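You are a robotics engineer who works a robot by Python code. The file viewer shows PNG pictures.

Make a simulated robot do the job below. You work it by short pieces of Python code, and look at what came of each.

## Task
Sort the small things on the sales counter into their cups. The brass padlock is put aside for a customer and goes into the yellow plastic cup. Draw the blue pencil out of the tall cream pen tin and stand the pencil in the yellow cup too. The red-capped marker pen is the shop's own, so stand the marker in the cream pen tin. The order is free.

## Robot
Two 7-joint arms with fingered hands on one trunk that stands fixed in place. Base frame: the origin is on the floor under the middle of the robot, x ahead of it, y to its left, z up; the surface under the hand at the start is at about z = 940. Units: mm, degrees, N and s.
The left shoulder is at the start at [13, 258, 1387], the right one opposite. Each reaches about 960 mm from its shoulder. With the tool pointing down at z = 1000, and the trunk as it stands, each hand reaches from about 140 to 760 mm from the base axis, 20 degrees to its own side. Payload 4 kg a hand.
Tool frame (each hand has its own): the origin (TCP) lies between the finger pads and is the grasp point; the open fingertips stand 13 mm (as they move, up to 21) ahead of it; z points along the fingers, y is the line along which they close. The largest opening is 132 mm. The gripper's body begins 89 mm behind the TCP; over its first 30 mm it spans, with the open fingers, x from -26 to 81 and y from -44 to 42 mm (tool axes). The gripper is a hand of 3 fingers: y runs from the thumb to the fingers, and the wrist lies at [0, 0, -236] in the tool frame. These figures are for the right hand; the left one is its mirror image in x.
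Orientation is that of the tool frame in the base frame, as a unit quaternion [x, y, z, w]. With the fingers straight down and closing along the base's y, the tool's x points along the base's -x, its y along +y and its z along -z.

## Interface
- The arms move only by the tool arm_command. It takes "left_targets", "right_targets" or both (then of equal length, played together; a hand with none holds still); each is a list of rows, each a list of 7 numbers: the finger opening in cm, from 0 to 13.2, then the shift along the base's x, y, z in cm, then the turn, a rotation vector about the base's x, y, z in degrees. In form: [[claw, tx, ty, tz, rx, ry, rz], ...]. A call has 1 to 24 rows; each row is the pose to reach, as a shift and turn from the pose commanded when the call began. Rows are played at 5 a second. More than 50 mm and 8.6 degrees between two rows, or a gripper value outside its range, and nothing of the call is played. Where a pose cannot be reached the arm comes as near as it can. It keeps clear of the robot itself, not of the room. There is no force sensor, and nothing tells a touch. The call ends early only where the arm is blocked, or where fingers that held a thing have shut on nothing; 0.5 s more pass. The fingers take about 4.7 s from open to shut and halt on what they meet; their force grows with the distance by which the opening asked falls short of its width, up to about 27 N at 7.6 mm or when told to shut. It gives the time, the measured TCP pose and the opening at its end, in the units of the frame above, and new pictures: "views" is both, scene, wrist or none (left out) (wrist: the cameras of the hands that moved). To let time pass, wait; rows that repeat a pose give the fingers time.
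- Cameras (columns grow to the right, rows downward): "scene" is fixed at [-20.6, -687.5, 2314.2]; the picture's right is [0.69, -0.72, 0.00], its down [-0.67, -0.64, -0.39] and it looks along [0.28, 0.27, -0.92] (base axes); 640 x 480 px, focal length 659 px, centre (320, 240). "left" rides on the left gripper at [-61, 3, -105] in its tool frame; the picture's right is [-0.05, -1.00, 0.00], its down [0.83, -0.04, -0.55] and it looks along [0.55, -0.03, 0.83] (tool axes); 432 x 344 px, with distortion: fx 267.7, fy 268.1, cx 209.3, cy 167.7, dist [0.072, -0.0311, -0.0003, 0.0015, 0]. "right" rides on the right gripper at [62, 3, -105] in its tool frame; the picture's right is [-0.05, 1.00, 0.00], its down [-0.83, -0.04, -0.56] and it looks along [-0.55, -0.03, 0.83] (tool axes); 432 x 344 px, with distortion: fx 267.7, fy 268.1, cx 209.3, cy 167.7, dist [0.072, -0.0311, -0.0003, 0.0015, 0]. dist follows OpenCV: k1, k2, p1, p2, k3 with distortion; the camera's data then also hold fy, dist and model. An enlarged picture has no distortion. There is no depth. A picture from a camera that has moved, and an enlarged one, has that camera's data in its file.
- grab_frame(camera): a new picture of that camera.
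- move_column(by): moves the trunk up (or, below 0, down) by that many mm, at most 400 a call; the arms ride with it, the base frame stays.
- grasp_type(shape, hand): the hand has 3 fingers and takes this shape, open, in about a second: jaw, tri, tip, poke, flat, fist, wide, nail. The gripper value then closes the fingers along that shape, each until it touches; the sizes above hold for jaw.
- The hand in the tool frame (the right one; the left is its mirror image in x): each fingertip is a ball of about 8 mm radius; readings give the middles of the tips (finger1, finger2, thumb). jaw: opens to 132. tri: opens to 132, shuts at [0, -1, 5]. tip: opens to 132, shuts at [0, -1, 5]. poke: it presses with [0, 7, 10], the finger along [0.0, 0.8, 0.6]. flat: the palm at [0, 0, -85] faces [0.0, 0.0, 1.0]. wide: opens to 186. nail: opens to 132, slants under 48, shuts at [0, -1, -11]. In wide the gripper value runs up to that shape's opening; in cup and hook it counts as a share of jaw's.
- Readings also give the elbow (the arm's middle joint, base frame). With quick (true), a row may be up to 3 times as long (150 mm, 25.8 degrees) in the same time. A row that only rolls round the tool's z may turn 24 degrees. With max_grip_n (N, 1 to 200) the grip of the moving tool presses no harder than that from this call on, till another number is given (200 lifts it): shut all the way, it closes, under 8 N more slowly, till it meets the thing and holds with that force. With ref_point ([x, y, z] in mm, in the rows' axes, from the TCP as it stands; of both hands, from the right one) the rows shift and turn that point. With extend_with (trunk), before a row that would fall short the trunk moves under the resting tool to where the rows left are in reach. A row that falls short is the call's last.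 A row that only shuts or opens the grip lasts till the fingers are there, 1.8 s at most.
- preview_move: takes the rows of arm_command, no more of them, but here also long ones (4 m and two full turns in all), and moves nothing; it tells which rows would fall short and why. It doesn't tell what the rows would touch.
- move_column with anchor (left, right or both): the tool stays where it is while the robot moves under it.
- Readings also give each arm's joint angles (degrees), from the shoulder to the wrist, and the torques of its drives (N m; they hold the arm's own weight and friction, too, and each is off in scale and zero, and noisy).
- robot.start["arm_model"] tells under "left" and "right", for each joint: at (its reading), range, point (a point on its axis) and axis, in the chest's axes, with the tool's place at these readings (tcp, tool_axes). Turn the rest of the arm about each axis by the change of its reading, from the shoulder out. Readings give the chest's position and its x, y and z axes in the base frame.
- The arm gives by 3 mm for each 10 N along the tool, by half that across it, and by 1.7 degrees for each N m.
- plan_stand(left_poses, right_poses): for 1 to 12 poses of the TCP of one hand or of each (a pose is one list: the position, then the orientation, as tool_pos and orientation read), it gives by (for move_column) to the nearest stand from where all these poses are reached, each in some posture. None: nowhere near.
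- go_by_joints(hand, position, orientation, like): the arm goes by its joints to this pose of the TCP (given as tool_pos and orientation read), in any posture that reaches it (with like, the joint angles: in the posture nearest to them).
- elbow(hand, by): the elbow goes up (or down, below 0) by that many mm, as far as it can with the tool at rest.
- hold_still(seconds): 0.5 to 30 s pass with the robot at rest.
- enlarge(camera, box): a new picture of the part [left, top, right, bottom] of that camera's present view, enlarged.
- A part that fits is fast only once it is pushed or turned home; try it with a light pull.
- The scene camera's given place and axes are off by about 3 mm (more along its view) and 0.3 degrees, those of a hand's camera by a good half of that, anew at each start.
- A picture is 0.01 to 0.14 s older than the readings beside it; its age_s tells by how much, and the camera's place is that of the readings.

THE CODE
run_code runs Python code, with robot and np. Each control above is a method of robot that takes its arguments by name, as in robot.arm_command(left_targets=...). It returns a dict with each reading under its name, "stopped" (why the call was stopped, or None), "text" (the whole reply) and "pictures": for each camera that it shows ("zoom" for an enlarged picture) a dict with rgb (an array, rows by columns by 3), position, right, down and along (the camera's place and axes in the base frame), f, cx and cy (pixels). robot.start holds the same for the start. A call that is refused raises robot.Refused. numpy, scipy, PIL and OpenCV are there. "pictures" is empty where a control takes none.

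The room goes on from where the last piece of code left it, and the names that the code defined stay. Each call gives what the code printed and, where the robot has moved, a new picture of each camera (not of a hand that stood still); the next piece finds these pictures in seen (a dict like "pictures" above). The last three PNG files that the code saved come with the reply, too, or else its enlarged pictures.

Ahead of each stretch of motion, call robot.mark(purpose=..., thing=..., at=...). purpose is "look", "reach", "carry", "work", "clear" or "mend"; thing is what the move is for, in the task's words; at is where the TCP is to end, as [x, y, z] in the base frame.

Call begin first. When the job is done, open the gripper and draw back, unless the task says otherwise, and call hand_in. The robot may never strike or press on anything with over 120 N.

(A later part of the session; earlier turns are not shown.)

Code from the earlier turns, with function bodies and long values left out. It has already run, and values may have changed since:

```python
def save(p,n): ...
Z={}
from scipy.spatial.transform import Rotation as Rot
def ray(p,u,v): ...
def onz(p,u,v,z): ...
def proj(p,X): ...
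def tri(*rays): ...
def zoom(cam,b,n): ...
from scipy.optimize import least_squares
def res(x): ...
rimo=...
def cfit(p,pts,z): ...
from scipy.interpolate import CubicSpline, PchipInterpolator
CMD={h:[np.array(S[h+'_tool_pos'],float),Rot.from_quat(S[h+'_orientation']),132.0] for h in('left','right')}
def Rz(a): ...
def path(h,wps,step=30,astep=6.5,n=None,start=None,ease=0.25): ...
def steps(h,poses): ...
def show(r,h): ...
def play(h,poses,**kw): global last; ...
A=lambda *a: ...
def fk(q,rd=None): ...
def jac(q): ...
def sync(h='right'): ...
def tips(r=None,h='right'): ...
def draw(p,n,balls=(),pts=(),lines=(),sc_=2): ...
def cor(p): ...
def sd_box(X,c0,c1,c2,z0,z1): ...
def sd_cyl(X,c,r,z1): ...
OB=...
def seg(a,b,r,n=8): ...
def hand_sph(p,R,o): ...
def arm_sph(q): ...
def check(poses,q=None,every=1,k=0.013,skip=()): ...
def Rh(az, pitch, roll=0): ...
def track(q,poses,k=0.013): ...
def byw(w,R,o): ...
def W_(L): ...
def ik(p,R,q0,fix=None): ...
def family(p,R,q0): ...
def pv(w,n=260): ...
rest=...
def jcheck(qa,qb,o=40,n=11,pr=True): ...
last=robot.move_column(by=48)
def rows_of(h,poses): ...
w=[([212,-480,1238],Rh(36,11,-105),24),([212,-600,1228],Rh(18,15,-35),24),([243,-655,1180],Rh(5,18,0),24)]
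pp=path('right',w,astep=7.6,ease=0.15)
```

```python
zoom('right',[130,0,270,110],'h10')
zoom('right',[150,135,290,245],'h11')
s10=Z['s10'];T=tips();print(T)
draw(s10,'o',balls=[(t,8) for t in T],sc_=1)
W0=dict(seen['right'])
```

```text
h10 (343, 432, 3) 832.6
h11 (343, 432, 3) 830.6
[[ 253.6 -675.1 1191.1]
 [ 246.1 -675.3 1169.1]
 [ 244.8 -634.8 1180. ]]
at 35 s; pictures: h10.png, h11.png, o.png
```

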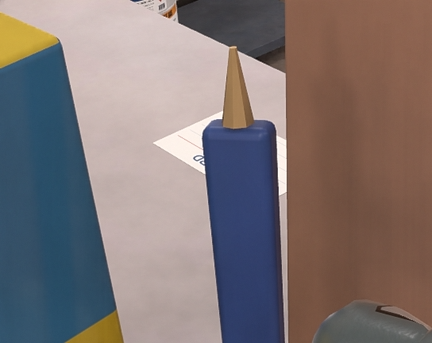

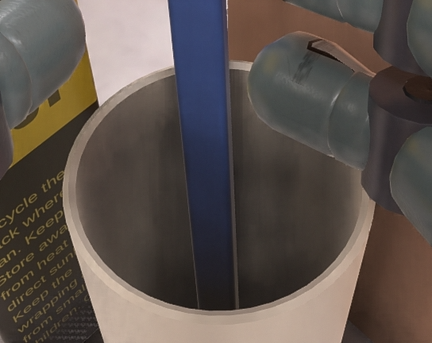

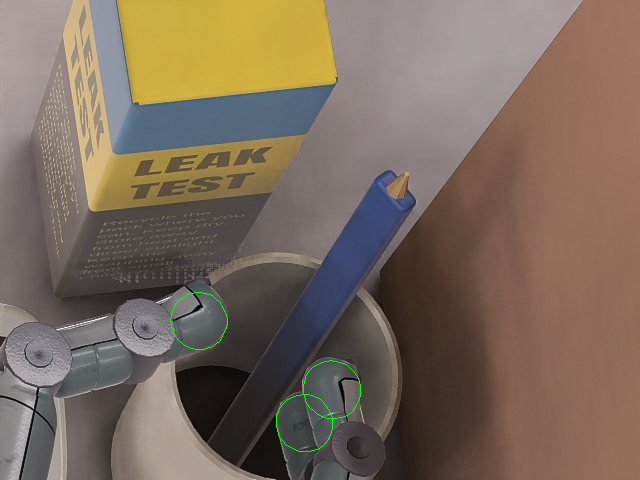

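```python
def cs(p):
    q=dict(p); q['position']=p['position']+0.9*p['down']; return q
h10=cor(Z['h10']);h11=cor(Z['h11']);pt=cs(Z['ptop'])
tip=tri(ray(h10,233,47),ray(pt,381,123));print('tip',tip)
top=tri(ray(h10,239,126),ray(pt,355,162));print('top',top)
print('cl',tri(ray(h10,206,133),ray(pt,311,139)),'cr',tri(ray(h10,272,132),ray(pt,374,208)))
print('carton',tri(ray(h10,60,40),ray(cs(s10),337,83)),tri(ray(cor(W0),44,55),ray(cs(s10),135,104)))
rimh=[(62,195),(70,152),(98,108),(140,80),(172,68),(240,61),(374,210),(355,260),(310,303),(215,326),(150,310),(95,270),(70,230)]
def res(x):
    r=[]
    for p,pts in ((cs(Z['tin2']),rimo),(h11,rimh)):
        for u,v in pts: r.append(np.linalg.norm(onz(p,u,v,x[2])[:2]-x[:2])-x[3])
    return r
s=least_squares(res,[266,-660,1120,35]);print('tin rim',s.x,np.std(s.fun)); TIN=s.x
print(cfit(h11,rimh,s.x[2]),cfit(cs(Z['tin2']),rimo,s.x[2]))
print('pump top',tri(ray(cor(W0),110,274),ray(cs(Z['s2']),187,319)))
# pencil: planes through both views
def plane(p,a,b):
    o,d1=ray(p,*a);_,d2=ray(p,*b);n=np.cross(d1,d2);return o,n/np.linalg.norm(n)
o1,n1=plane(h11,(198,0),(219,308));o2,n2=plane(cs(Z['tin2']),(420,94),(258,343))
d=np.cross(n1,n2);print(np.round(n1,3).tolist(),np.round(n2,3).tolist(),np.linalg.norm(d),np.round(d/np.linalg.norm(d),3).tolist())
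for x in(292,294,296,298):
    print(x,[ o[1]-(n[0]*(x-o[0])+n[2]*(TIN[2]-o[2]))/n[1] for o,n in((o1,n1),(o2,n2))])
print('foot',[ o[1]-(n[0]*(237-o[0])+n[2]*(945-o[2]))/n[1] for o,n in((o1,n1),(o2,n2))])
```

```text
tip (array([ 308.6, -651.2, 1211.9]), [np.float64(0.8485285148966394), np.float64(0.8485285148964095)])
top (array([ 306.2, -651.7, 1199.5]), [np.float64(0.8082498695229714), np.float64(0.8082498695231664)])
cl (array([ 304.8, -645.9, 1199.1]), [np.float64(0.7871266898795306), np.float64(0.7871266898790954)]) cr (array([ 303.4, -657.4, 1199.8]), [np.float64(0.5051630558119552), np.float64(0.5051630558117101)])
carton (array([ 315.1, -619.9, 1211. ]), [np.float64(0.9402405312099695), np.float64(0.9402405312101627)]) (array([ 269.9, -582.6, 1212.2]), [np.float64(1.0323949645051316), np.float64(1.0323949645052886)])
tin rim [ 267.5 -659.4 1109.7   35.9] 1.1133468940170037
[ 266.7 -658.5   36.3] [ 268.1 -660.4   35.2]
pump top (array([ 202.9, -600.5, 1121.6]), [np.float64(0.07891721366482288), np.float64(0.07891721366489413)])
[-0.113, 0.994, -0.012] [-0.146, 0.989, -0.011] 0.033336323090708116 [0.006, 0.012, 1.0]
292 [np.float64(-653.7006772611967), np.float64(-655.6989386762975)]
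294 [np.float64(-653.4736796249816), np.float64(-655.4041129082135)]
296 [np.float64(-653.2466819887666), np.float64(-655.1092871401295)]
298 [np.float64(-653.0196843525515), np.float64(-654.8144613720453)]
foot [np.float64(-661.8653805139492), np.float64(-665.6927359299481)]
at 35 s; pictures: none, as the robot has not moved
```

```python
def edges(p,v,u0,u1):
    row=p['rgb'][v-2:v+3,u0:u1].astype(float).mean(0); return row
Dt=(top[0]-h10['position'])@h10['along'];print(Dt,74/832.6*Dt)
wd=74/832.6*(Dt+1.0)
for p,v,a,b in [(h10,150,203,277),(h10,340,221,283),(h11,0,168,228),(h11,70,175,230),(h11,200,187,235),(h11,308,198,240)]:
    o,d=ray(p,(a+b)/2,v); D=wd*p['f']/(b-a); print(o+d*D/(d@p['along']))
foot=A(268,-659,944);ax=(top[0]-foot)/np.linalg.norm(top[0]-foot);print(np.degrees(np.arccos(ax[2])),np.linalg.norm(top[0]-foot))
def pencil_lines(top,foot,az,w=12.8,t=8):
    ax=(top-foot)/np.linalg.norm(top-foot); n=A(np.cos(np.radians(az)),np.sin(np.radians(az)),0); n-=ax*(n@ax);n/=np.linalg.norm(n);m=np.cross(ax,n)
    return [np.linspace(top,foot,10)+a*n*t/2+b*m*w/2 for a in(-1,1) for b in(-1,1)]
L=pencil_lines(top[0],foot,-7)
draw(cor(Z['h9']),'o1',lines=L);draw(cs(Z['tin2']),'o2',lines=L,sc_=1)
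```

```text
148.1312082919307 13.165637056933548
[ 303.7 -651.1 1196.4]
[ 299.5 -651.8 1156.4]
[ 291.5 -653.4 1143. ]
[ 290.1 -653.7 1120.7]
[ 280.8 -655.2 1076.2]
[ 271.2 -657.  1026.9]
8.662381295679536 258.48504845795884
at 35 s; pictures: o1.png, o2.png
```

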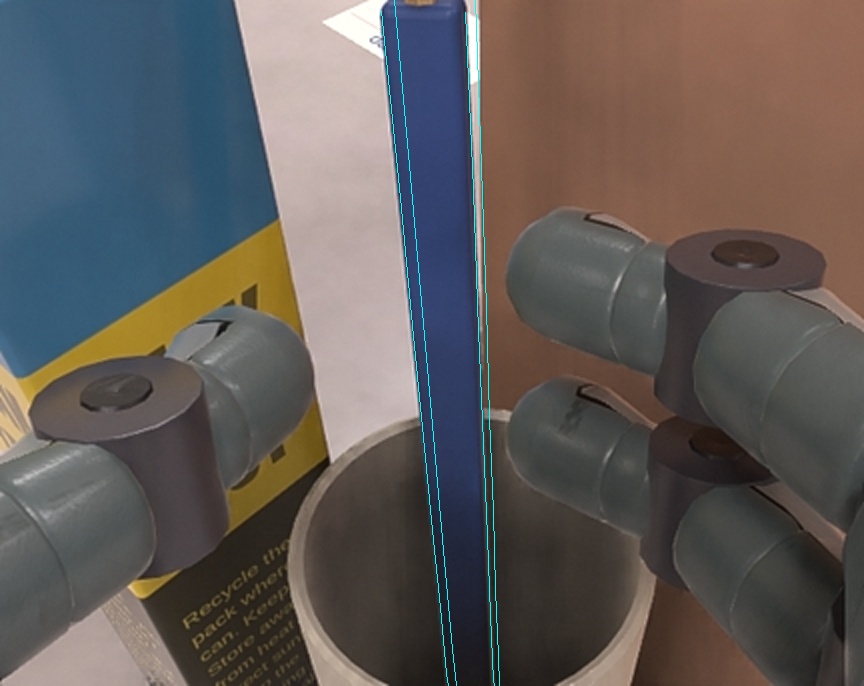

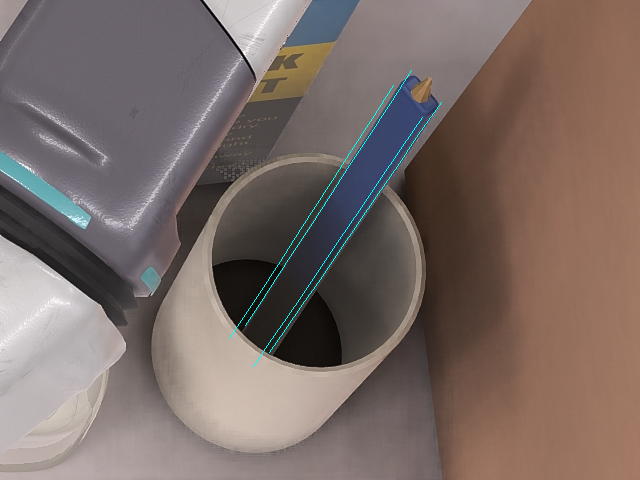

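```python
OB['carton']=lambda X:sd_box(X,(270,-582.6),(309,-537),(315,-620),940,1212)
OB['tin']=lambda X:sd_cyl(X,(267.3,-659.5),35.7,1112)
OB['pump']=lambda X:np.minimum(np.minimum(sd_cyl(X,(203,-600),17,1124),sd_cyl(X,(203,-600),48,1070)),sd_box(X,(156,-561),(199,-604),(164,-553),1100,1124))
ptop=A(306.2,-651.9,1199.5);foot=A(265,-661.5,944);ax=(ptop-foot)/np.linalg.norm(ptop-foot)
def Rx_(x,az):
    x=x/np.linalg.norm(x);z=A(np.cos(np.radians(az)),np.sin(np.radians(az)),0);z-=x*(z@x);z/=np.linalg.norm(z)
    return Rot.from_matrix(np.c_[x,np.cross(z,x),z])
R3=Rx_(ax,-2.5);G3=ptop-32*ax-R3.apply([0,-0.3,4.3]);print(G3)
sync()
pp=path('right',[(G3-R3.apply([0,0,22]),R3,24),(G3,R3,24)],step=11,astep=4);check(pp)
r=play('right',pp)
zoom('scene',[400,330,464,386],'s11');zoom('right',[120,50,300,220],'h12');print(tips())
```

```text
[ 296.9 -653.2 1168.6]
0 [ 247. -655. 1180.] [ 14 127 -97 123  80  65  95] elb [ -39 -548 1608] [[(39, 'carton'), (47, 'tin')], [(117, 'pump'), (147, 'tin')]]
1 [ 255. -654. 1177.] [ 17 125 -98 124  84  66  90] elb [ -45 -553 1595] [[(31, 'carton'), (45, 'tin')], [(101, 'pump'), (135, 'tin')]]
2 [ 265. -653. 1175.] [ 20 123 -98 125  88  66  85] elb [ -49 -559 1583] [[(22, 'carton'), (42, 'tin')], [(85, 'pump'), (122, 'tin')]]
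3 [ 275. -652. 1172.] [ 21 122 -97 125  91  66  83] elb [ -50 -563 1575] [[(15, 'carton'), (38, 'box')], [(73, 'pump'), (111, 'tin')]]
4 [ 285. -652. 1170.] [ 22 121 -96 124  91  65  83] elb [ -49 -565 1571] [[(8, 'carton'), (31, 'box')], [(65, 'pump'), (102, 'tin')]]
5 [ 293. -653. 1169.] [ 22 121 -95 124  92  63  83] elb [ -49 -567 1567] [[(3, 'carton'), (24, 'box')], [(58, 'pump'), (94, 'tin')]]
6 [ 297. -653. 1169.] [ 23 120 -95 124  92  63  83] elb [ -49 -567 1566] [[(1, 'carton'), (21, 'box')], [(55, 'pump'), (91, 'tin')]]
stopped: None t 36.4
  tool_pos [298.8, -650.5, 1168.6]
  orientation [0.761, -0.003, 0.648, 0.033]
  opening 24.4
  fingertips [[11.7, 20.0, 5.1], [-11.5, 19.6, 4.9], [-0.5, -20.9, 3.8]]
  joint angles [20.9, 120.8, -94.1, 124.8, 93.3, 63.9, 81.6]
  joint torques [1.1, 20.29, 3.87, -1.13, -0.41, 0.63, 0.08]
  elbow [-43.2, -568.0, 1571.9]
s11 (480, 640, 3) 5652.0
h12 (343, 432, 3) 546.4
[[ 304.8 -670.3 1180.3]
 [ 300.9 -670.8 1157.4]
 [ 303.5 -629.9 1166.5]]
at 36 s; pictures: scene, right, s11.png, h12.png
```

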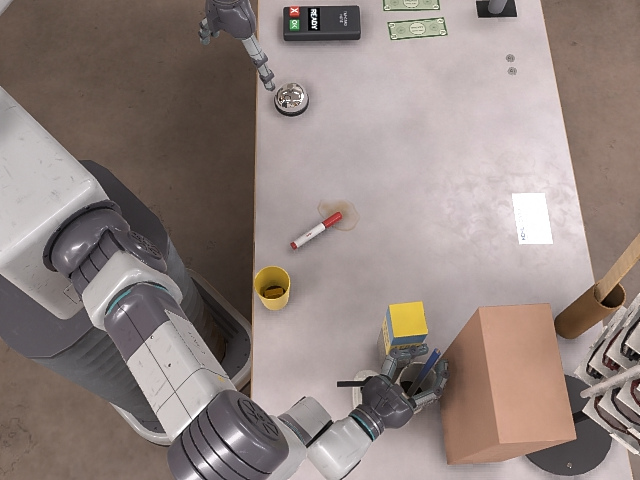

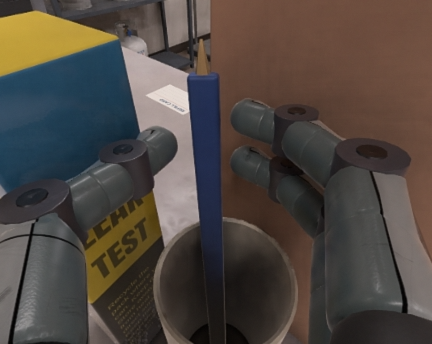

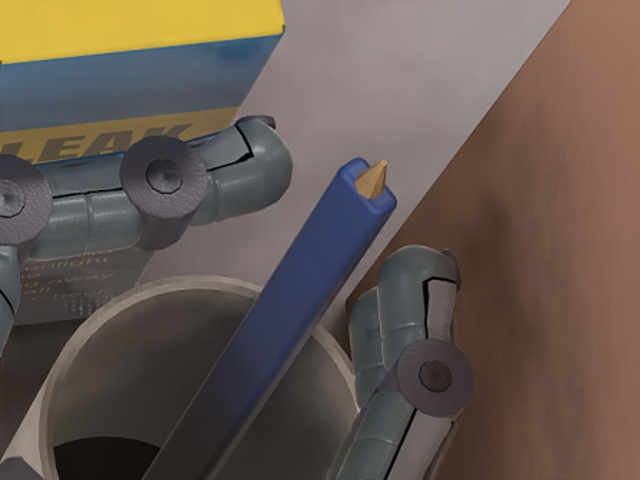

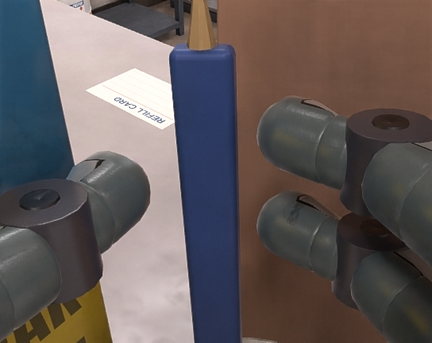

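```python
a=cs(Z['s11']);b=cor(Z['h12'])
X={k:tri(ray(a,*u),ray(b,*v)) for k,(u,v) in dict(th=((251,172),(113,188)),f1=((419,286),(295,134)),f2=((389,325),(291,224)),top=((368,185),(202,49))).items()}
p=np.array(last['right_tool_pos']);R=Rot.from_quat(last['right_orientation'])
for k,(x,e) in X.items(): print(k,x,R.inv().apply(x-p),round(e[0],1))
print('axis at thumb',R.inv().apply(X['top'][0]-32*ax-p))
```

```text
th [ 300.8 -631.1 1169.4] [  1.9 -19.4   0.8] 1.1
f1 [ 304.2 -671.4 1179.3] [10.6 21.1  4.8] 1.0
f2 [ 300.2 -671.8 1156.6] [-12.4  20.7   4.5] 0.9
top [ 307.3 -651.4 1197.8] [30.1  1.9  3.8] 0.8
axis at thumb [-1.9  1.8  3.8]
at 36 s; pictures: none, as the robot has not moved
```

```python
G3b=G3+R3.apply([0,1.4,-0.6])
r=play('right',[[G3b,R3,19],[G3b,R3,4]],max_grip_n=10)
zoom('scene',[400,330,464,386],'s12');zoom('right',[120,50,300,220],'h13');print(tips())
```

```text
stopped: None t 38.1
  tool_pos [295.4, -653.0, 1168.4]
  orientation [0.761, -0.003, 0.648, 0.032]
  opening 11.9
  fingertips [[12.1, 12.0, 5.2], [-12.2, 12.9, 4.9], [0.6, -13.4, 2.6]]
  joint angles [20.8, 120.9, -94.3, 124.7, 93.1, 64.0, 81.9]
  joint torques [0.76, 20.0, 3.75, -1.38, -0.48, 0.71, 0.11]
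  elbow [-43.2, -568.0, 1571.9]
s12 (480, 640, 3) 5652.0
h13 (343, 432, 3) 546.4
[[ 301.9 -664.8 1180.1]
 [ 297.7 -666.6 1156.2]
 [ 298.7 -639.7 1168. ]]
at 38 s; pictures: scene, right, s12.png, h13.png
```

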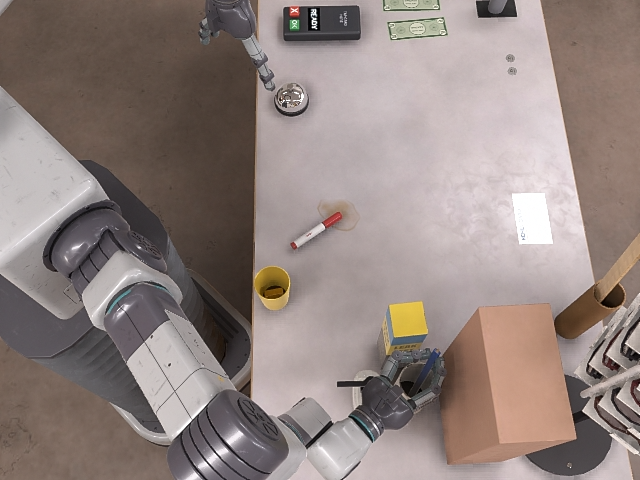

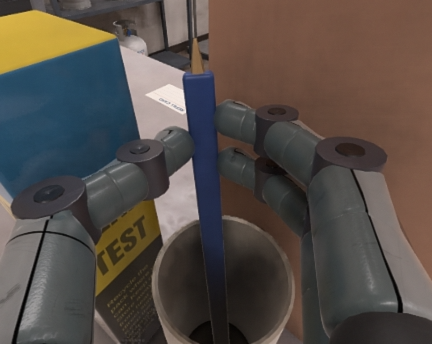

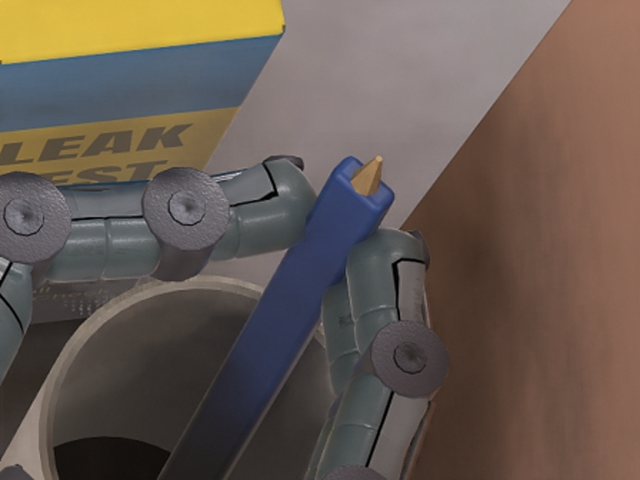

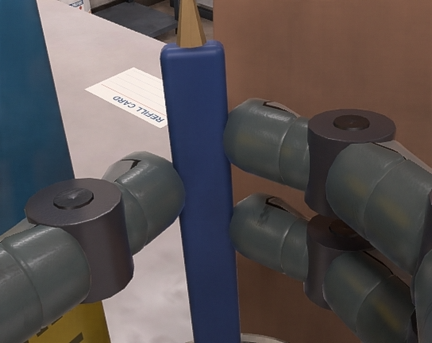

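```python
w=[([278,-655,1190],Rh(0,4,1),4),([263,-656,1235],Rh(4,0,1),4),([262,-657,1372],Rh(16,0,1),4)]
print(R3.as_matrix().round(3).tolist(),Rh(0,4,1).as_matrix().round(3).tolist())
pp=path('right',w,step=22);print(steps('right',pp),pv(w));check(pp,every=2)
print(np.array([p+R.apply([-227,7,5]) for p,R,o in pp]))
assert pv(w).startswith('every')
robot.mark(purpose='carry',thing='blue pencil',at=[182,-375,1150])
r=play('right',pp)
zoom('right',[130,180,310,344],'h14');zoom('scene',[385,310,505,430],'s13')
```

```text
[[0.159, -0.044, 0.986], [0.037, -0.998, -0.05], [0.987, 0.045, -0.157]] [[0.07, -0.001, 0.998], [-0.017, -1.0, 0.0], [0.997, -0.017, -0.07]]
(13, np.float64(21.49716565604406), np.float64(3.2010685982351537)) every row is in reach
0 [ 293. -655. 1172.] [ 21 120 -95 123  91  65  84] elb [ -45 -567 1567] [[(12, 'carton'), (29, 'box')], [(60, 'pump'), (94, 'tin')]]
2 [ 276. -655. 1194.] [ 21 121 -98 122  86  72  91] elb [ -49 -565 1571] [[(24, 'carton'), (40, 'box')], [(80, 'pump'), (113, 'tin')]]
4 [ 263. -656. 1234.] [  21  125 -100  121   80   77   95] elb [ -56 -554 1590] [[(40, 'carton'), (47, 'box')], [(112, 'pump'), (141, 'tin')]]
6 [ 262. -656. 1275.] [ 20 130 -98 121  75  78 102] elb [ -63 -537 1616] [[(46, 'box'), (69, 'carton')], [(134, 'box'), (145, 'pump')]]
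8 [ 262. -657. 1317.] [ 20 135 -96 121  71  79 108] elb [ -69 -519 1639] [[(44, 'box'), (105, 'carton')], [(125, 'box'), (182, 'pump')]]
10 [ 262. -657. 1356.] [ 20 139 -94 119  67  81 115] elb [ -73 -503 1657] [[(43, 'box'), (138, 'carton')], [(117, 'box'), (210, 'carton')]]
12 [ 262. -657. 1372.] [ 20 141 -93 119  66  81 117] elb [ -77 -496 1662] [[(43, 'box'), (152, 'carton')], [(115, 'box'), (221, 'carton')]]
[[ 265.2 -667.7  946.7]
 [ 266.3 -662.4  953.5]
 [ 267.3 -657.2  966.8]
 [ 267.8 -657.2  986.3]
 [ 268.2 -658.7 1007.1]
 [ 268.6 -658.7 1027.7]
 [ 268.9 -658.7 1048.4]
 [ 269.  -658.7 1069.3]
 [ 269.  -658.7 1090.4]
 [ 268.7 -658.6 1111.7]
 [ 268.2 -658.6 1129.4]
 [ 267.8 -658.6 1140.5]
 [ 267.6 -658.5 1144.9]]
stopped: None t 41.0
  tool_pos [260.7, -655.0, 1373.0]
  orientation [0.701, 0.091, 0.699, -0.103]
  opening 11.9
  fingertips [[12.1, 12.0, 5.2], [-11.4, 11.8, 4.8], [0.6, -13.4, 2.6]]
  joint angles [16.6, 142.3, -92.9, 120.2, 67.6, 83.5, 115.8]
  joint torques [-0.48, 19.44, 3.04, -3.57, 0.09, 0.69, 0.07]
  elbow [-63.6, -490.0, 1672.8]
h14 (343, 432, 3) 574.7
s13 (480, 640, 3) 2637.6
at 41 s; pictures: scene, right, h14.png, s13.png
```

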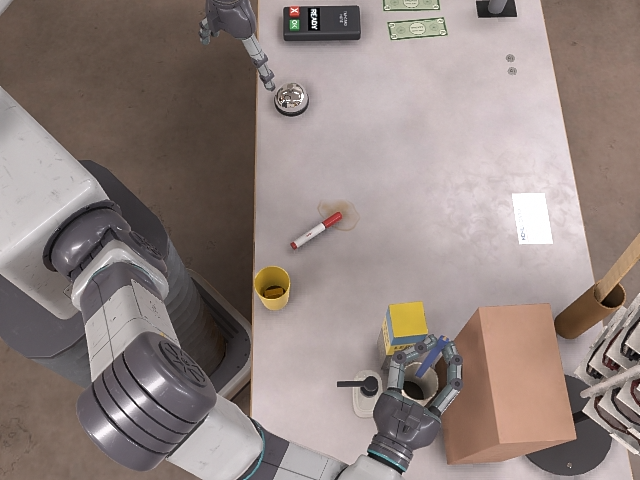

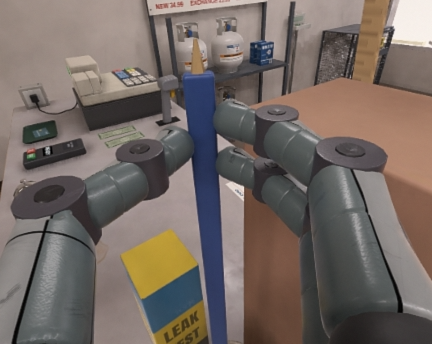

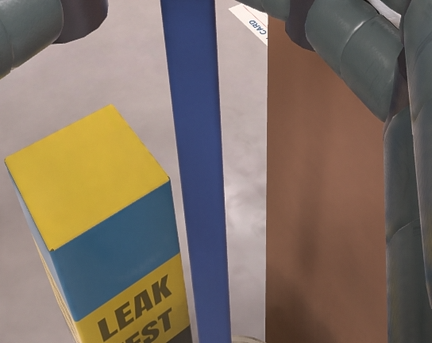

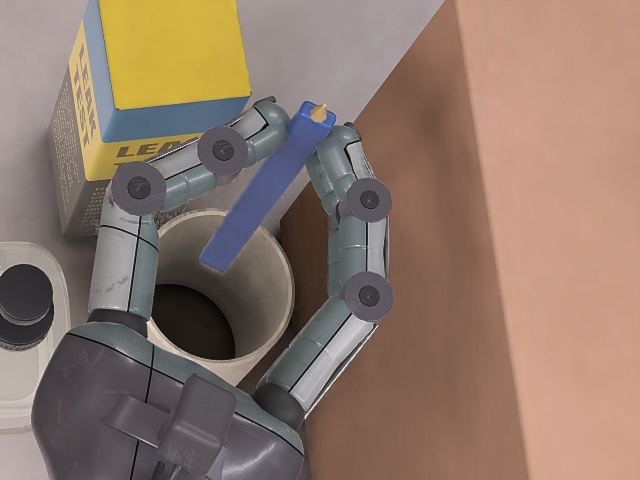

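```python
p=np.array(last['right_tool_pos']);R=Rot.from_quat(last['right_orientation'])
for z in (1146,1160):
    f=onz(cs(Z['s13']),212,267,z);print(f,R.inv().apply(f-p))
s9=cs(Z['s9'])
rim3=[(131,255),(150,180),(200,120),(260,87),(320,79),(390,95),(450,142),(484,200),(492,250),(480,315),(440,372),(380,408),(310,421),(240,408),(180,370),(145,315)]
rim4=[(114,238),(130,188),(170,150),(215,128),(260,124),(300,135),(325,163),(335,200),(322,245),(285,283),(240,304),(190,310),(150,298),(122,270)]
def res(x):
    r=[]
    for p,pts in ((s9,rim3),(Z['lcup2'],rim4)):
        for u,v in pts: r.append(np.linalg.norm(onz(p,u,v,x[2])[:2]-x[:2])-x[3])
    return r
s=least_squares(res,[230,-310,1040,35]);print('cup rim',s.x,np.std(s.fun),cfit(s9,rim3,1039))
print('bottom',cfit(s9,[(217,380),(235,330),(280,290),(340,274),(400,287),(450,332)],943))
for z in (950,954,958):print('lock low edge',[onz(s9,u,v,z) for u,v in[(243,327),(404,297)]])
print('lock shoulder',[onz(s9,u,v,980) for u,v in[(250,379),(410,350)]])
print('legs',tri(ray(s9,281,403),ray(Z['lcup2'],163,186)),tri(ray(s9,391,385),ray(Z['lcup2'],213,143)))
```

```text
[ 263.8 -654.5 1146. ] [-227.     4.3    3.2]
[ 260.4 -654.9 1160. ] [-213.     3.5   -0.2]
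cup rim [ 230.2 -311.3 1035.2   37. ] 0.38422774552742356 [ 229.4 -312.3   36.8]
bottom [ 229.4 -311.9   27.2]
lock low edge [array([ 223.9, -288. ,  950. ]), array([ 253. , -308.3,  950. ])]
lock low edge [array([ 223.2, -289.1,  954. ]), array([ 252.2, -309.5,  954. ])]
lock low edge [array([ 222.5, -290.3,  958. ]), array([ 251.4, -310.6,  958. ])]
lock shoulder [array([ 211.5, -306.1,  980. ]), array([ 239.5, -326. ,  980. ])]
legs (array([ 213.1, -313.4,  975.3]), [np.float64(0.055538751261540224), np.float64(0.05553875126149288)]) (array([ 232.2, -327.5,  975.4]), [np.float64(0.15773325381867445), np.float64(0.1577332538187259)])
at 41 s; pictures: none, as the robot has not moved
```

```python
FT=A(-227,4.3,6.0)
CUP=A(229.5,-311.8,0);fw=A(np.cos(np.radians(55)),np.sin(np.radians(55)),0)
def byf(f,R): return (np.array(f,float)-R.apply(FT),R,4)
Rp=Rh(53,-24,1)
w=[byf([230,-590,1165],Rh(26,-4,1)),byf([212,-450,1135],Rh(43,-14,1)),byf(CUP-14*fw+A(0,0,1066),Rh(52,-21,1)),byf(CUP+6*fw+A(0,0,1015),Rh(53,-22,1))]
w2=[byf(CUP+22*fw+A(0,0,950),Rp)]
pp=path('right',w,step=24,astep=5);print(steps('right',pp),pv(w+w2));qe=check(pp,every=3);check(path('right',w2,start=pp[-1],step=15),q=qe,every=3)
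worst=99
for p,R,o in pp:
    Lp=p+R.apply(np.linspace(FT,A(30,0,4),30));d=sorted((round(float(f(Lp).min()-7)),n) for n,f in OB.items() if n!='cup');worst=min(worst,d[0][0])
    rim=np.hypot(np.linalg.norm(Lp[:,:2]-CUP[:2],axis=1)-36,Lp[:,2]-1038).min()-7
    print(Lp[0],d[0],round(rim))
```

```text
(22, np.float64(24.691295754417446), np.float64(4.022221591140464)) every row is in reach
0 [ 260. -655. 1373.] [ 17 141 -93 119  67  84 116] elb [ -64 -495 1668] [[(47, 'box'), (154, 'carton')], [(118, 'box'), (222, 'carton')]]
3 [ 235. -631. 1385.] [ 19 143 -97 120  61  88 117] elb [ -77 -485 1673] [[(79, 'box'), (164, 'carton')], [(142, 'box'), (236, 'carton')]]
6 [ 200. -581. 1389.] [  21  145 -102  123   51   96  115] elb [ -91 -480 1672] [[(131, 'box'), (167, 'carton')], [(174, 'box'), (239, 'carton')]]
9 [ 172. -520. 1368.] [  24  140 -107  125   40  102  108] elb [ -98 -497 1652] [[(155, 'carton'), (183, 'box')], [(199, 'pump'), (203, 'box')]]
12 [ 167. -460. 1337.] [  25  134 -109  129   33  102  101] elb [ -91 -522 1625] [[(144, 'carton'), (154, 'pump')], [(145, 'pump'), (183, 'carton')]]
15 [ 168. -403. 1294.] [  25  124 -112  130   28   98   93] elb [ -73 -555 1580] [[(108, 'pump'), (149, 'carton')], [(94, 'pump'), (163, 'carton')]]
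18 [ 173. -382. 1246.] [  25  114 -113  127   28   97   87] elb [ -49 -580 1529] [[(73, 'pump'), (148, 'carton')], [(59, 'pump'), (158, 'carton')]]
21 [ 178. -379. 1223.] [  24  109 -112  124   29   96   86] elb [ -36 -588 1506] [[(60, 'pump'), (144, 'carton')], [(45, 'pump'), (143, 'table')]]
0 [ 178. -379. 1219.] [  24  108 -112  123   29   96   85] elb [ -34 -589 1502] [[(58, 'pump'), (144, 'carton')], [(44, 'pump'), (138, 'table')]]
3 [ 181. -375. 1183.] [  23  101 -112  118   31   97   82] elb [ -16 -597 1463] [[(55, 'pump'), (128, 'cup')], [(40, 'pump'), (98, 'table')]]
6 [ 183. -372. 1155.] [  21   96 -111  114   32   99   80] elb [  -3 -599 1433] [[(57, 'pump'), (100, 'table')], [(42, 'pump'), (67, 'table')]]
[ 265.9 -653.4 1146.4] (27, 'tin') 319
[ 261.5 -648.2 1149.5] (30, 'tin') 315
[ 255.  -639.7 1153.8] (35, 'tin') 308
[ 246.8 -627.5 1158.6] (40, 'tin') 298
[ 237.9 -611.  1162.9] (36, 'carton') 284
[ 230.1 -590.5 1165. ] (34, 'carton') 267
[ 224.1 -567.5 1163.8] (38, 'pump') 246
[ 218.7 -542.  1159.7] (49, 'pump') 222
[ 214.3 -515.  1153.5] (62, 'pump') 197
[ 211.6 -487.6 1146.2] (77, 'pump') 171
[ 211.2 -461.2 1138.4] (97, 'pump') 145
[ 213.4 -436.1 1130.5] (118, 'pump') 122
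[ 215.6 -409.5 1121. ] (139, 'pump') 97
[ 217.6 -382.9 1109.8] (160, 'pump') 73
[ 219.3 -358.3 1097.1] (150, 'table') 53
[ 220.5 -338.  1082.8] (136, 'table') 39
[ 221.4 -324.  1067.2] (120, 'table') 29
[ 223.6 -316.  1051.5] (104, 'table') 25
[ 227.1 -310.9 1037.1] (90, 'table') 25
[ 230.2 -308.3 1025.8] (79, 'table') 24
[ 232.1 -307.2 1018.3] (71, 'table') 24
[ 232.9 -306.9 1015. ] (68, 'table') 23
at 41 s; pictures: scene
```

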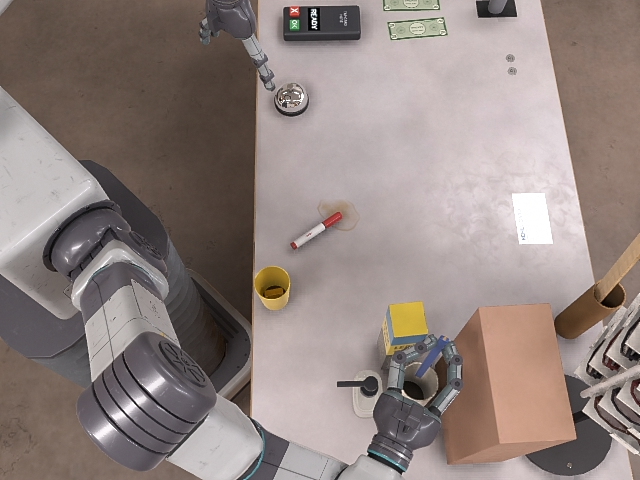

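```python
sync()
pp=path('right',w,n=24)
r=play('right',pp)
zoom('scene',[235,250,315,320],'s14');zoom('left',[285,100,385,180],'l3')
p=np.array(last['right_tool_pos']);R=Rot.from_quat(last['right_orientation']);f=p+R.apply(FT);print(f,proj(cs(Z['s14']),f),proj(Z['l3'],f))
```

```text
stopped: None t 46.3
  tool_pos [179.3, -380.6, 1224.6]
  orientation [0.504, 0.246, 0.739, -0.374]
  opening 12.0
  fingertips [[12.1, 12.0, 5.2], [-11.4, 11.8, 4.8], [0.0, -14.0, 3.0]]
  joint angles [22.4, 109.8, -111.0, 124.5, 28.9, 96.3, 84.7]
  joint torques [-0.41, 17.02, 1.64, 0.83, -0.38, 0.61, 0.08]
  elbow [-37.2, -586.0, 1510.9]
s14 (480, 640, 3) 4521.6
l3 (343, 432, 3) 1160.5
[ 234.4 -309.6 1016. ] [311.2 233.4] [155.4 157.1]
at 46 s; pictures: scene, right, s14.png, l3.png
```

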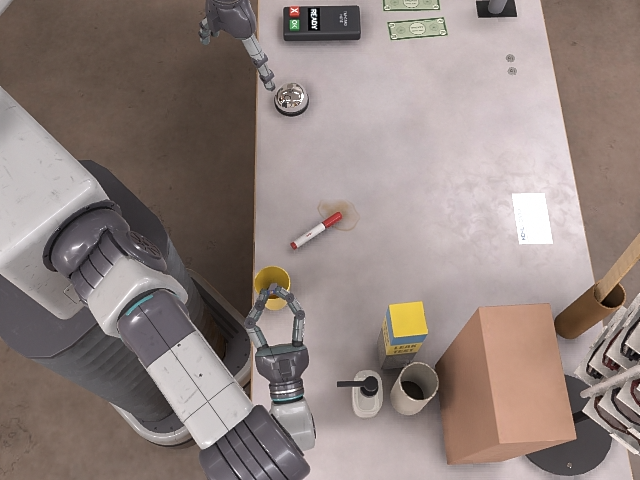

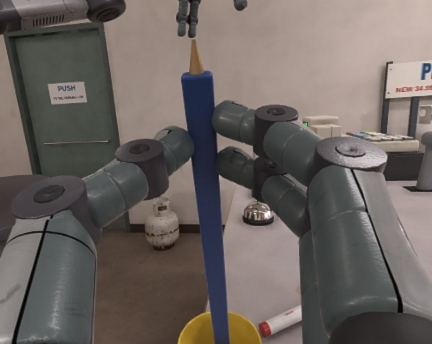

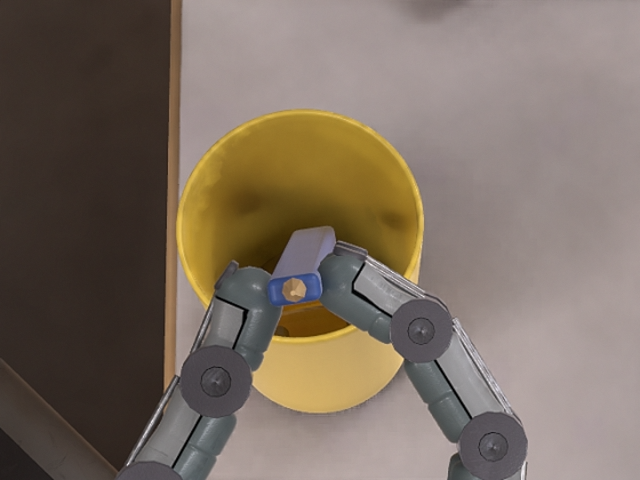

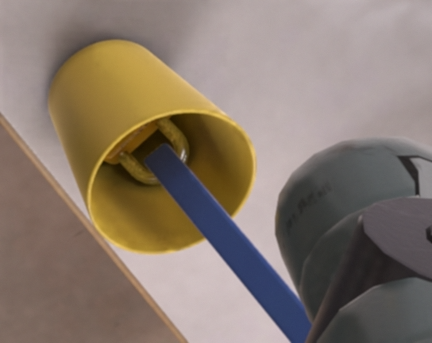

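```python
ft=tri(ray(cs(Z['s14']),316,239),ray(Z['l3'],157,154));print(ft,R.inv().apply(ft[0]-p))
FT=A(-227,6,4.5)
sync()
w2=[byf(CUP+21.5*fw+A(0,0,951),Rp)]
r=play('right',path('right',w2,step=14))
zoom('scene',[235,250,315,320],'s15');zoom('left',[285,100,385,180],'l4')
p=np.array(last['right_tool_pos']);R=Rot.from_quat(last['right_orientation']);f=p+R.apply(FT);print(f,(f-CUP)@fw)
```

```text
(array([ 234.6, -311.1, 1013.4]), [np.float64(0.04227152765827374), np.float64(0.04227152765819143)]) [-229.     5.4    4. ]
stopped: None t 48.2
  tool_pos [179.3, -369.7, 1156.3]
  orientation [0.488, 0.241, 0.746, -0.383]
  opening 12.0
  fingertips [[12.1, 12.0, 5.2], [-11.4, 11.8, 4.8], [0.0, -14.0, 3.0]]
  joint angles [21.5, 96.0, -112.3, 114.6, 30.9, 98.3, 79.5]
  joint torques [0.14, 18.43, 0.55, 1.05, -0.63, 0.68, 0.14]
  elbow [-3.2, -599.1, 1436.0]
s15 (480, 640, 3) 4521.6
l4 (343, 432, 3) 1160.5
[ 238.8 -293.6  950.7] 20.25049479121276
at 48 s; pictures: scene, right, s15.png, l4.png
```

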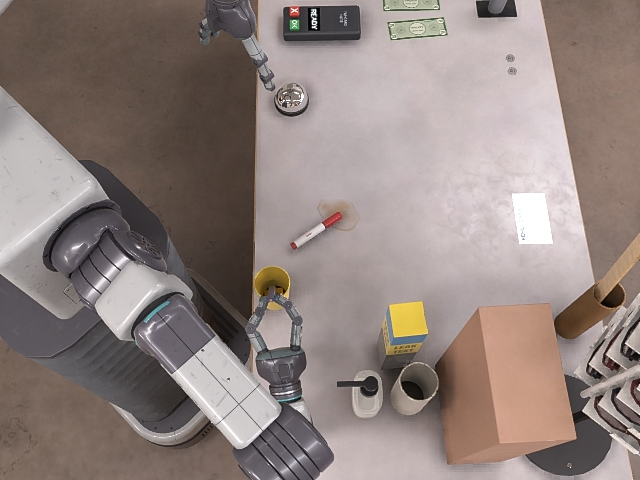

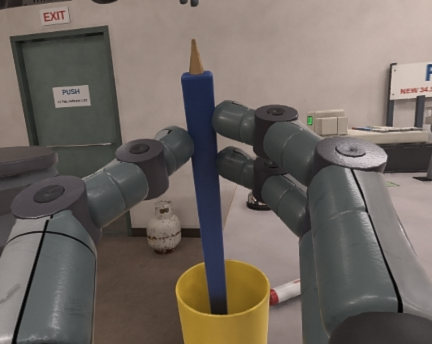

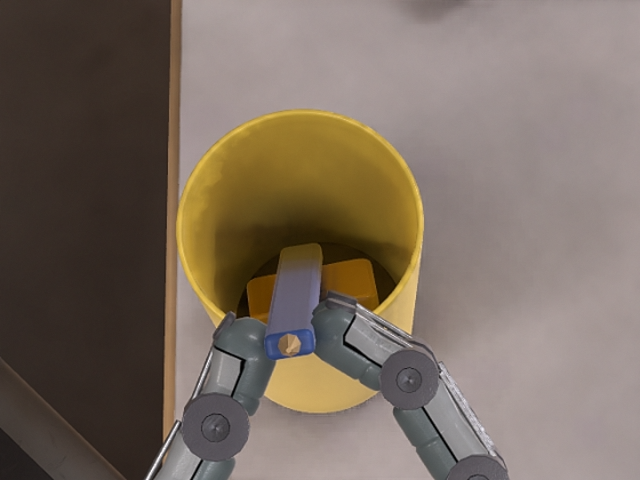

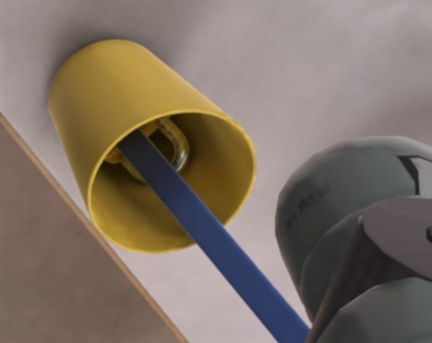

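```python
Pp,Rp2,_=byf(CUP+22.5*fw+A(0,0,947.5),Rh(53,-27.5,1))
r=play('right',path('right',[(Pp,Rp2,4)],n=3))
robot.mark(purpose='clear',thing='blue pencil',at=list(Pp+Rp2.apply([90,0,-5])))
r=play('right',[[Pp,Rp2,34]])
zoom('scene',[235,255,315,335],'s16');zoom('left',[285,100,385,180],'l5')
```

```text
stopped: None t 49.0
  tool_pos [172.5, -378.2, 1145.0]
  orientation [0.462, 0.229, 0.762, -0.392]
  opening 12.0
  fingertips [[12.0, 10.7, 5.1], [-11.4, 11.8, 4.8], [0.0, -14.0, 3.0]]
  joint angles [20.8, 91.8, -113.1, 109.9, 30.8, 103.9, 78.0]
  joint torques [0.49, 18.47, 0.38, 0.95, -0.49, 0.46, 0.1]
  elbow [6.0, -600.7, 1411.7]
stopped: None t 50.4
  tool_pos [172.8, -377.8, 1145.2]
  orientation [0.462, 0.229, 0.762, -0.392]
  opening 35.3
  fingertips [[12.0, 24.7, 4.7], [-12.7, 24.1, 4.9], [-0.2, -25.9, 4.9]]
  joint angles [20.8, 91.8, -113.1, 109.9, 30.8, 103.8, 78.1]
  joint torques [0.6, 18.3, 0.49, 0.84, -0.55, 0.6, 0.1]
  elbow [6.0, -600.7, 1411.7]
s16 (480, 640, 3) 3956.4
l5 (343, 432, 3) 1160.5
at 50 s; pictures: scene, right, s16.png, l5.png
```

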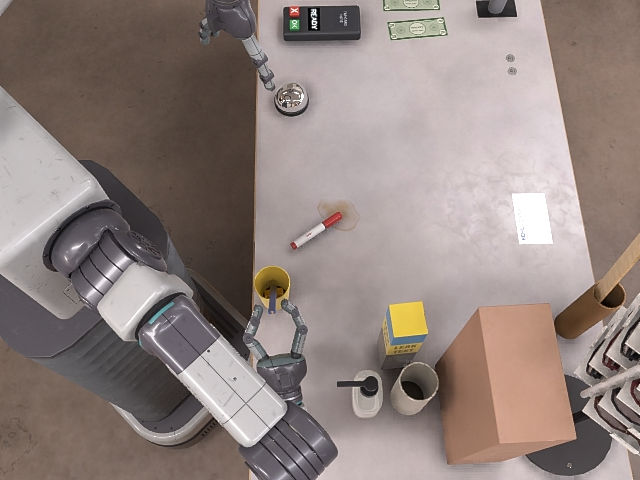

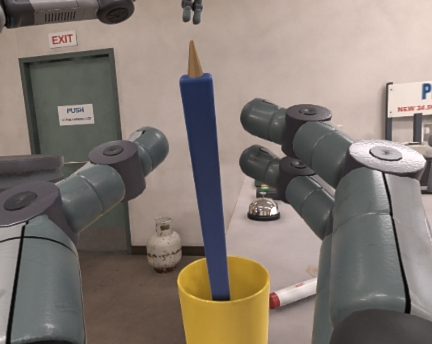

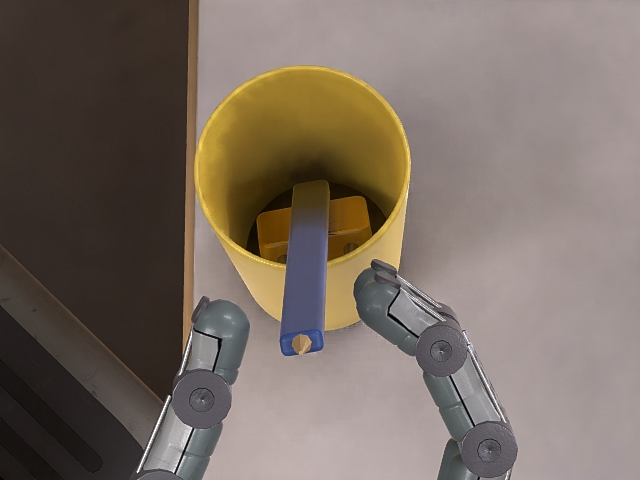

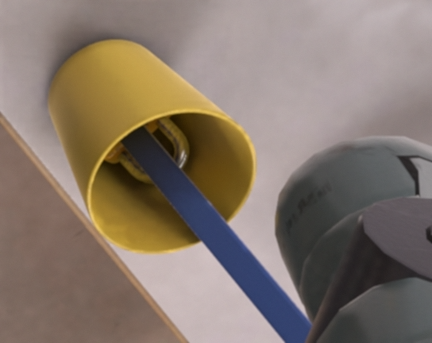

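```python
def sd_seg(X,a,b,r):
    d=b-a;t=np.clip((X-a)@d/(d@d),0,1);return np.linalg.norm(X-a-t[:,None]*d,axis=1)-r
p=np.array(last['right_tool_pos']);R=Rot.from_quat(last['right_orientation']);PT=p+R.apply([46,-2,2]);print(PT)
OB['pencil']=lambda X:sd_seg(X,A(241,-294,946),PT,7)
lp=np.array(last['left_tool_pos']);print(lp)
OB['lhand']=lambda X:np.minimum(sd_seg(X,lp+A(0,-75,-5),lp+A(0,-35,85),12),sd_seg(X,lp+A(0,0,110),lp+A(0,0,250),60))
zoom('scene',[280,200,355,258],'m1')
def K(p,R,q0,j1):
    q,e=ik(np.array(p,float),R,np.array(q0,float),fix=(0,j1));print(np.round(q).astype(int),round(e,2),np.round(fk(q)[2][[3,5]]).astype(int).tolist());return q
q0=np.array(last['right_joint angles'])
qa=K(p+R.apply([95,0,5]),Rh(53,-22,0),q0,22)
for j1 in(20,40,60,80):
    K([370,-345,1270],Rh(40,15,0),[j1,100,-100,135,50,30,100],j1)
for j1 in(40,60,80):
    K([450,-300,1140],Rh(15,55,0),[j1,80,-90,135,60,-30,130],j1)
for j1 in(40,60,80):
    K([452,-278,1000],Rh(-10,90,0),[j1,60,-90,116,67,-75,159],j1)
```

```text
[ 160.  -392.9 1186.8]
[ 407.1  -82.7 1391.2]
m1 (480, 640, 3) 5457.1
[  22  112 -114  120   27  103   85] 0.0 [[-39, -584, 1520], [18, -586, 1143]]
[ 20 131 -68 148  66  39  97] 0.0 [[-48, -534, 1626], [195, -492, 1331]]
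[ 40 126 -83 147  51  29 107] 0.0 [[-100, -551, 1569], [195, -492, 1331]]
[  60  124 -100  144   29   23  124] 0.0 [[-135, -557, 1511], [195, -492, 1331]]
[  80  125 -115  139    1   23  148] 0.0 [[-160, -553, 1450], [195, -492, 1331]]
[ 40  87 -67 142  38 -52 145] 0.0 [[48, -595, 1407], [319, -335, 1334]]
[ 60  88 -87 142  38 -51 146] 0.0 [[50, -596, 1412], [319, -335, 1334]]
[  80   88 -107  142   38  -51  147] 0.0 [[52, -596, 1417], [319, -335, 1334]]
[ 40  56 -63 115  59 -86 154] 0.0 [[159, -522, 1278], [452, -278, 1236]]
[ 60  59 -87 115  66 -76 158] 0.0 [[183, -534, 1336], [452, -278, 1236]]
[  80   59 -110  116   72  -67  162] 0.0 [[207, -532, 1388], [452, -278, 1236]]
at 50 s; pictures: m1.png
```

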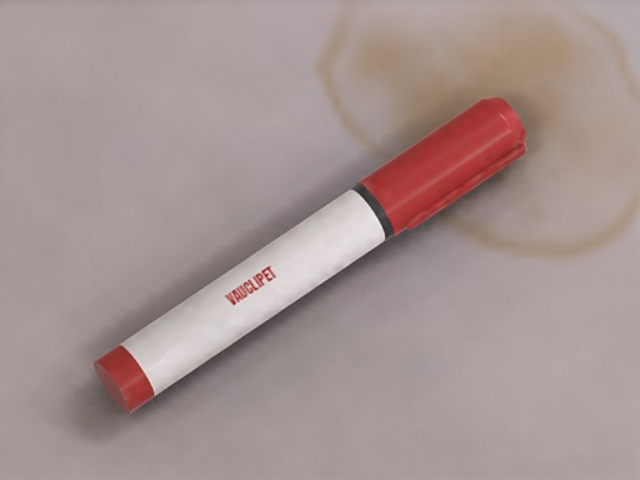

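```python
m1=cs(Z['m1'])
ma,mb,mc=[onz(m1,u,v,948.5) for u,v in[(112,387),(373,212),(507,118)]];print(ma,mb,mc,np.linalg.norm(mc-ma))
md=(mc-ma)/np.linalg.norm(mc-ma);maz=np.degrees(np.arctan2(md[1],md[0]));print(maz)
G4=mc-23*md;G4[2]=953
R4=Rh(maz,90,0)*Rot.from_euler('x',-1.4,degrees=True)
def Kw(w,R,q0,j1): return K(np.array(w,float)+236*R.apply([0,0,1]),R,q0,j1)
k1=Kw([190,-565,1315],Rh(42,5,0),[40,120,-90,135,50,40,105],38)
k2=Kw([365,-410,1340],Rh(15,55,0),[55,80,-90,135,60,-30,130],58)
k3=K(G4+A(0,0,40),R4,[60,60,-90,116,67,-75,159],62)
def jpath(Q,o,off0=None,step=30,astep=7,ease=0.2):
    Q=np.array(Q);F=[fk(q) for q in Q]
    d=[max(np.linalg.norm(b[0]-a[0])/step,np.linalg.norm(b[2][5]-a[2][5])/step,np.degrees((b[1]*a[1].inv()).magnitude())/astep) for a,b in zip(F,F[1:])]
    t=np.r_[0,np.cumsum(d)];I=CubicSpline(t,Q,bc_type='natural')
    tt=np.linspace(0,t[-1],300);G_=[fk(I(x)) for x in tt]
    ds=[max(np.linalg.norm(b[0]-a[0])/step,np.linalg.norm(b[2][5]-a[2][5])/step,np.degrees((b[1]*a[1].inv()).magnitude())/astep) for a,b in zip(G_,G_[1:])]
    ss=np.r_[0,np.cumsum(ds)];n=int(np.ceil(ss[-1]/(1-ease)))
    u=np.linspace(0,1,2001); v=np.minimum(1,np.minimum(u,1-u)/ease+0.05); s=np.cumsum(v); s=(s-s[0])/(s[-1]-s[0])
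    fr=np.interp(np.arange(1,n+1)/n,u,s);ts=np.interp(fr*ss[-1],ss,tt)
    dp=CMD['right'][0]-F[0][0];dr=(CMD['right'][1]*F[0][1].inv()).as_rotvec()
    out=[]
    for x,f in zip(ts,fr):
        a,B,_,_=fk(I(x));out.append([a+dp*(1-f),Rot.from_rotvec(dr*(1-f))*B,o])
    return out
sync()
pp=jpath([q0,qa,k1,k2,k3],35,ease=0.15);print(steps('right',pp))
check(pp,every=2)
idx=np.unique(np.linspace(0,len(pp)-1,24).round().astype(int));print(pv([pp[i] for i in idx],400))
```

```text
[ 338.3 -257.3  948.5] [ 424.6 -272.4  948.5] [ 470.7 -279.5  948.5] 134.26429126371784
-9.510735299449324
[ 38 126 -86 135  44  50 114] 0.0 [[-95, -552, 1571], [190, -565, 1315]]
[ 58  90 -79 132  53 -45 131] 0.0 [[40, -597, 1422], [365, -410, 1340]]
[ 62  59 -90 115  65 -76 160] 0.0 [[189, -531, 1338], [449, -270, 1229]]
(33, np.float64(28.82461734586896), np.float64(6.75082871828226))
0 [ 171. -380. 1148.] [  20   92 -112  110   31  104   79] elb [   4 -598 1414] [[(10, 'pencil'), (61, 'pump')], [(46, 'table'), (50, 'pump')]]
2 [ 162. -390. 1166.] [  19   96 -112  112   30  105   80] elb [  -4 -598 1437] [[(10, 'pencil'), (56, 'pump')], [(48, 'pump'), (67, 'table')]]
4 [ 150. -405. 1201.] [  17  104 -111  116   28  105   81] elb [ -18 -594 1482] [[(11, 'pencil'), (58, 'pump')], [(55, 'pump'), (111, 'table')]]
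6 [ 159. -415. 1242.] [  17  114 -108  122   29  103   85] elb [ -31 -581 1535] [[(44, 'pencil'), (72, 'pump')], [(61, 'pump'), (129, 'pencil')]]
8 [ 197. -417. 1269.] [  17  121 -102  126   33   96   91] elb [ -40 -565 1573] [[(59, 'pencil'), (78, 'pump')], [(64, 'pump'), (121, 'pencil')]]
10 [ 247. -416. 1287.] [ 18 125 -94 130  38  87  96] elb [ -46 -553 1596] [[(78, 'pencil'), (84, 'carton')], [(81, 'pump'), (93, 'carton')]]
12 [ 303. -413. 1297.] [ 19 128 -85 133  45  75 102] elb [ -49 -544 1610] [[(74, 'carton'), (110, 'pencil')], [(69, 'carton'), (107, 'pump')]]
14 [ 361. -409. 1295.] [ 20 129 -76 136  53  59 106] elb [ -48 -542 1614] [[(70, 'carton'), (139, 'pencil')], [(64, 'carton'), (127, 'pencil')]]
16 [ 414. -405. 1274.] [ 21 126 -66 137  63  39 107] elb [ -42 -549 1603] [[(71, 'carton'), (135, 'box')], [(63, 'carton'), (121, 'box')]]
18 [ 456. -401. 1239.] [ 27 118 -59 138  81  11  97] elb [ -38 -571 1561] [[(80, 'carton'), (141, 'box')], [(68, 'carton'), (123, 'box')]]
20 [ 482. -394. 1201.] [ 64 103 -87 135  54 -20 120] elb [ -33 -595 1457] [[(101, 'carton'), (164, 'box')], [(87, 'carton'), (135, 'pencil')]]
22 [ 495. -383. 1163.] [ 63  94 -85 133  52 -39 128] elb [  19 -599 1433] [[(130, 'carton'), (199, 'box')], [(115, 'carton'), (141, 'pencil')]]
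24 [ 495. -362. 1120.] [ 62  84 -83 129  55 -54 135] elb [  72 -592 1405] [[(162, 'carton'), (162, 'table')], [(126, 'carton'), (139, 'pencil')]]
26 [ 485. -334. 1074.] [ 61  74 -83 125  58 -65 143] elb [ 119 -576 1377] [[(117, 'table'), (178, 'lhand')], [(105, 'carton'), (130, 'pencil')]]
28 [ 469. -304. 1030.] [ 58  66 -83 120  61 -73 151] elb [ 155 -554 1349] [[(75, 'table'), (177, 'cup')], [(79, 'carton'), (109, 'pencil')]]
30 [ 454. -283. 1003.] [ 56  60 -83 116  63 -77 156] elb [ 175 -537 1329] [[(49, 'table'), (157, 'cup')], [(68, 'carton'), (95, 'pencil')]]
32 [ 448. -276.  993.] [ 55  58 -82 115  63 -79 158] elb [ 180 -530 1319] [[(39, 'table'), (150, 'cup')], [(67, 'carton'), (88, 'pencil')]]
every row is in reach
at 50 s; pictures: scene
```

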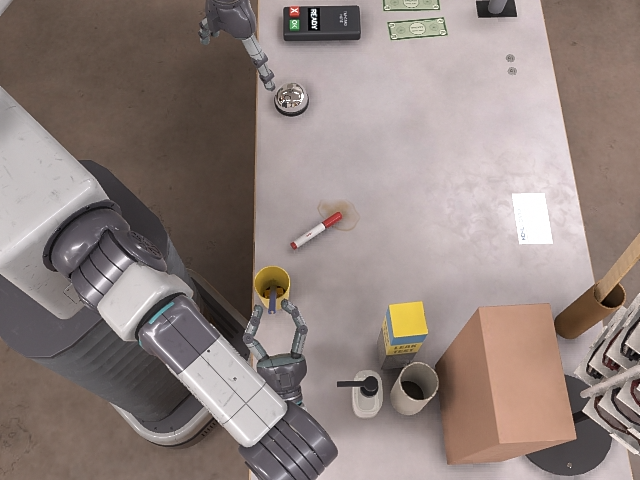

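```python
def resample(P,n,ease=0.15,step=30,astep=7):
    return path('right',P[1:],start=P[0],n=n,ease=ease,step=step,astep=astep)
pa=resample([CMD['right']]+pp[:7],6,ease=0.25)
pb=resample(pp[6:],24)
st=[(np.linalg.norm(b[0]-a[0]),np.degrees((b[1]*a[1].inv()).magnitude())) for a,b in zip([pp[6]]+pb,pb)];print(np.max(st,axis=0))
assert np.max(st,axis=0)[1]<8.5
robot.mark(purpose='clear',thing='blue pencil',at=list(pp[6][0]))
r=play('right',pa)
if not r['stopped']:
    t_=pv(pb);print(t_)
    if t_.startswith('every'):
        robot.mark(purpose='reach',thing='red-capped marker pen',at=list(G4))
        r=play('right',pb)
        zoom('right',[110,20,310,260],'h15')
```

```text
[32.1  7.5]
stopped: None t 52.1
  tool_pos [160.2, -414.5, 1241.5]
  orientation [0.511, 0.255, 0.738, -0.36]
  opening 36.3
  fingertips [[12.0, 24.7, 4.7], [-12.4, 24.9, 4.8], [-0.2, -25.9, 4.9]]
  joint angles [21.2, 115.1, -111.5, 122.8, 27.7, 101.3, 86.1]
  joint torques [-2.11, 18.32, 1.34, 0.09, -0.45, 0.7, 0.16]
  elbow [-43.6, -577.6, 1537.1]
every row is in reach
stopped: None t 57.7
  tool_pos [449.0, -276.7, 993.7]
  orientation [0.996, -0.082, -0.003, 0.015]
  opening 36.3
  fingertips [[12.9, 25.8, 5.1], [-12.4, 24.9, 4.8], [-0.2, -25.9, 4.9]]
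  joint angles [61.9, 58.6, -90.0, 115.8, 65.2, -76.9, 160.0]
  joint torques [18.39, 4.61, 10.06, 1.43, -1.06, 0.14, 0.14]
  elbow [190.7, -534.8, 1340.9]
h15 (343, 432, 3) 388.8
at 58 s; pictures: scene, right, h15.png
```

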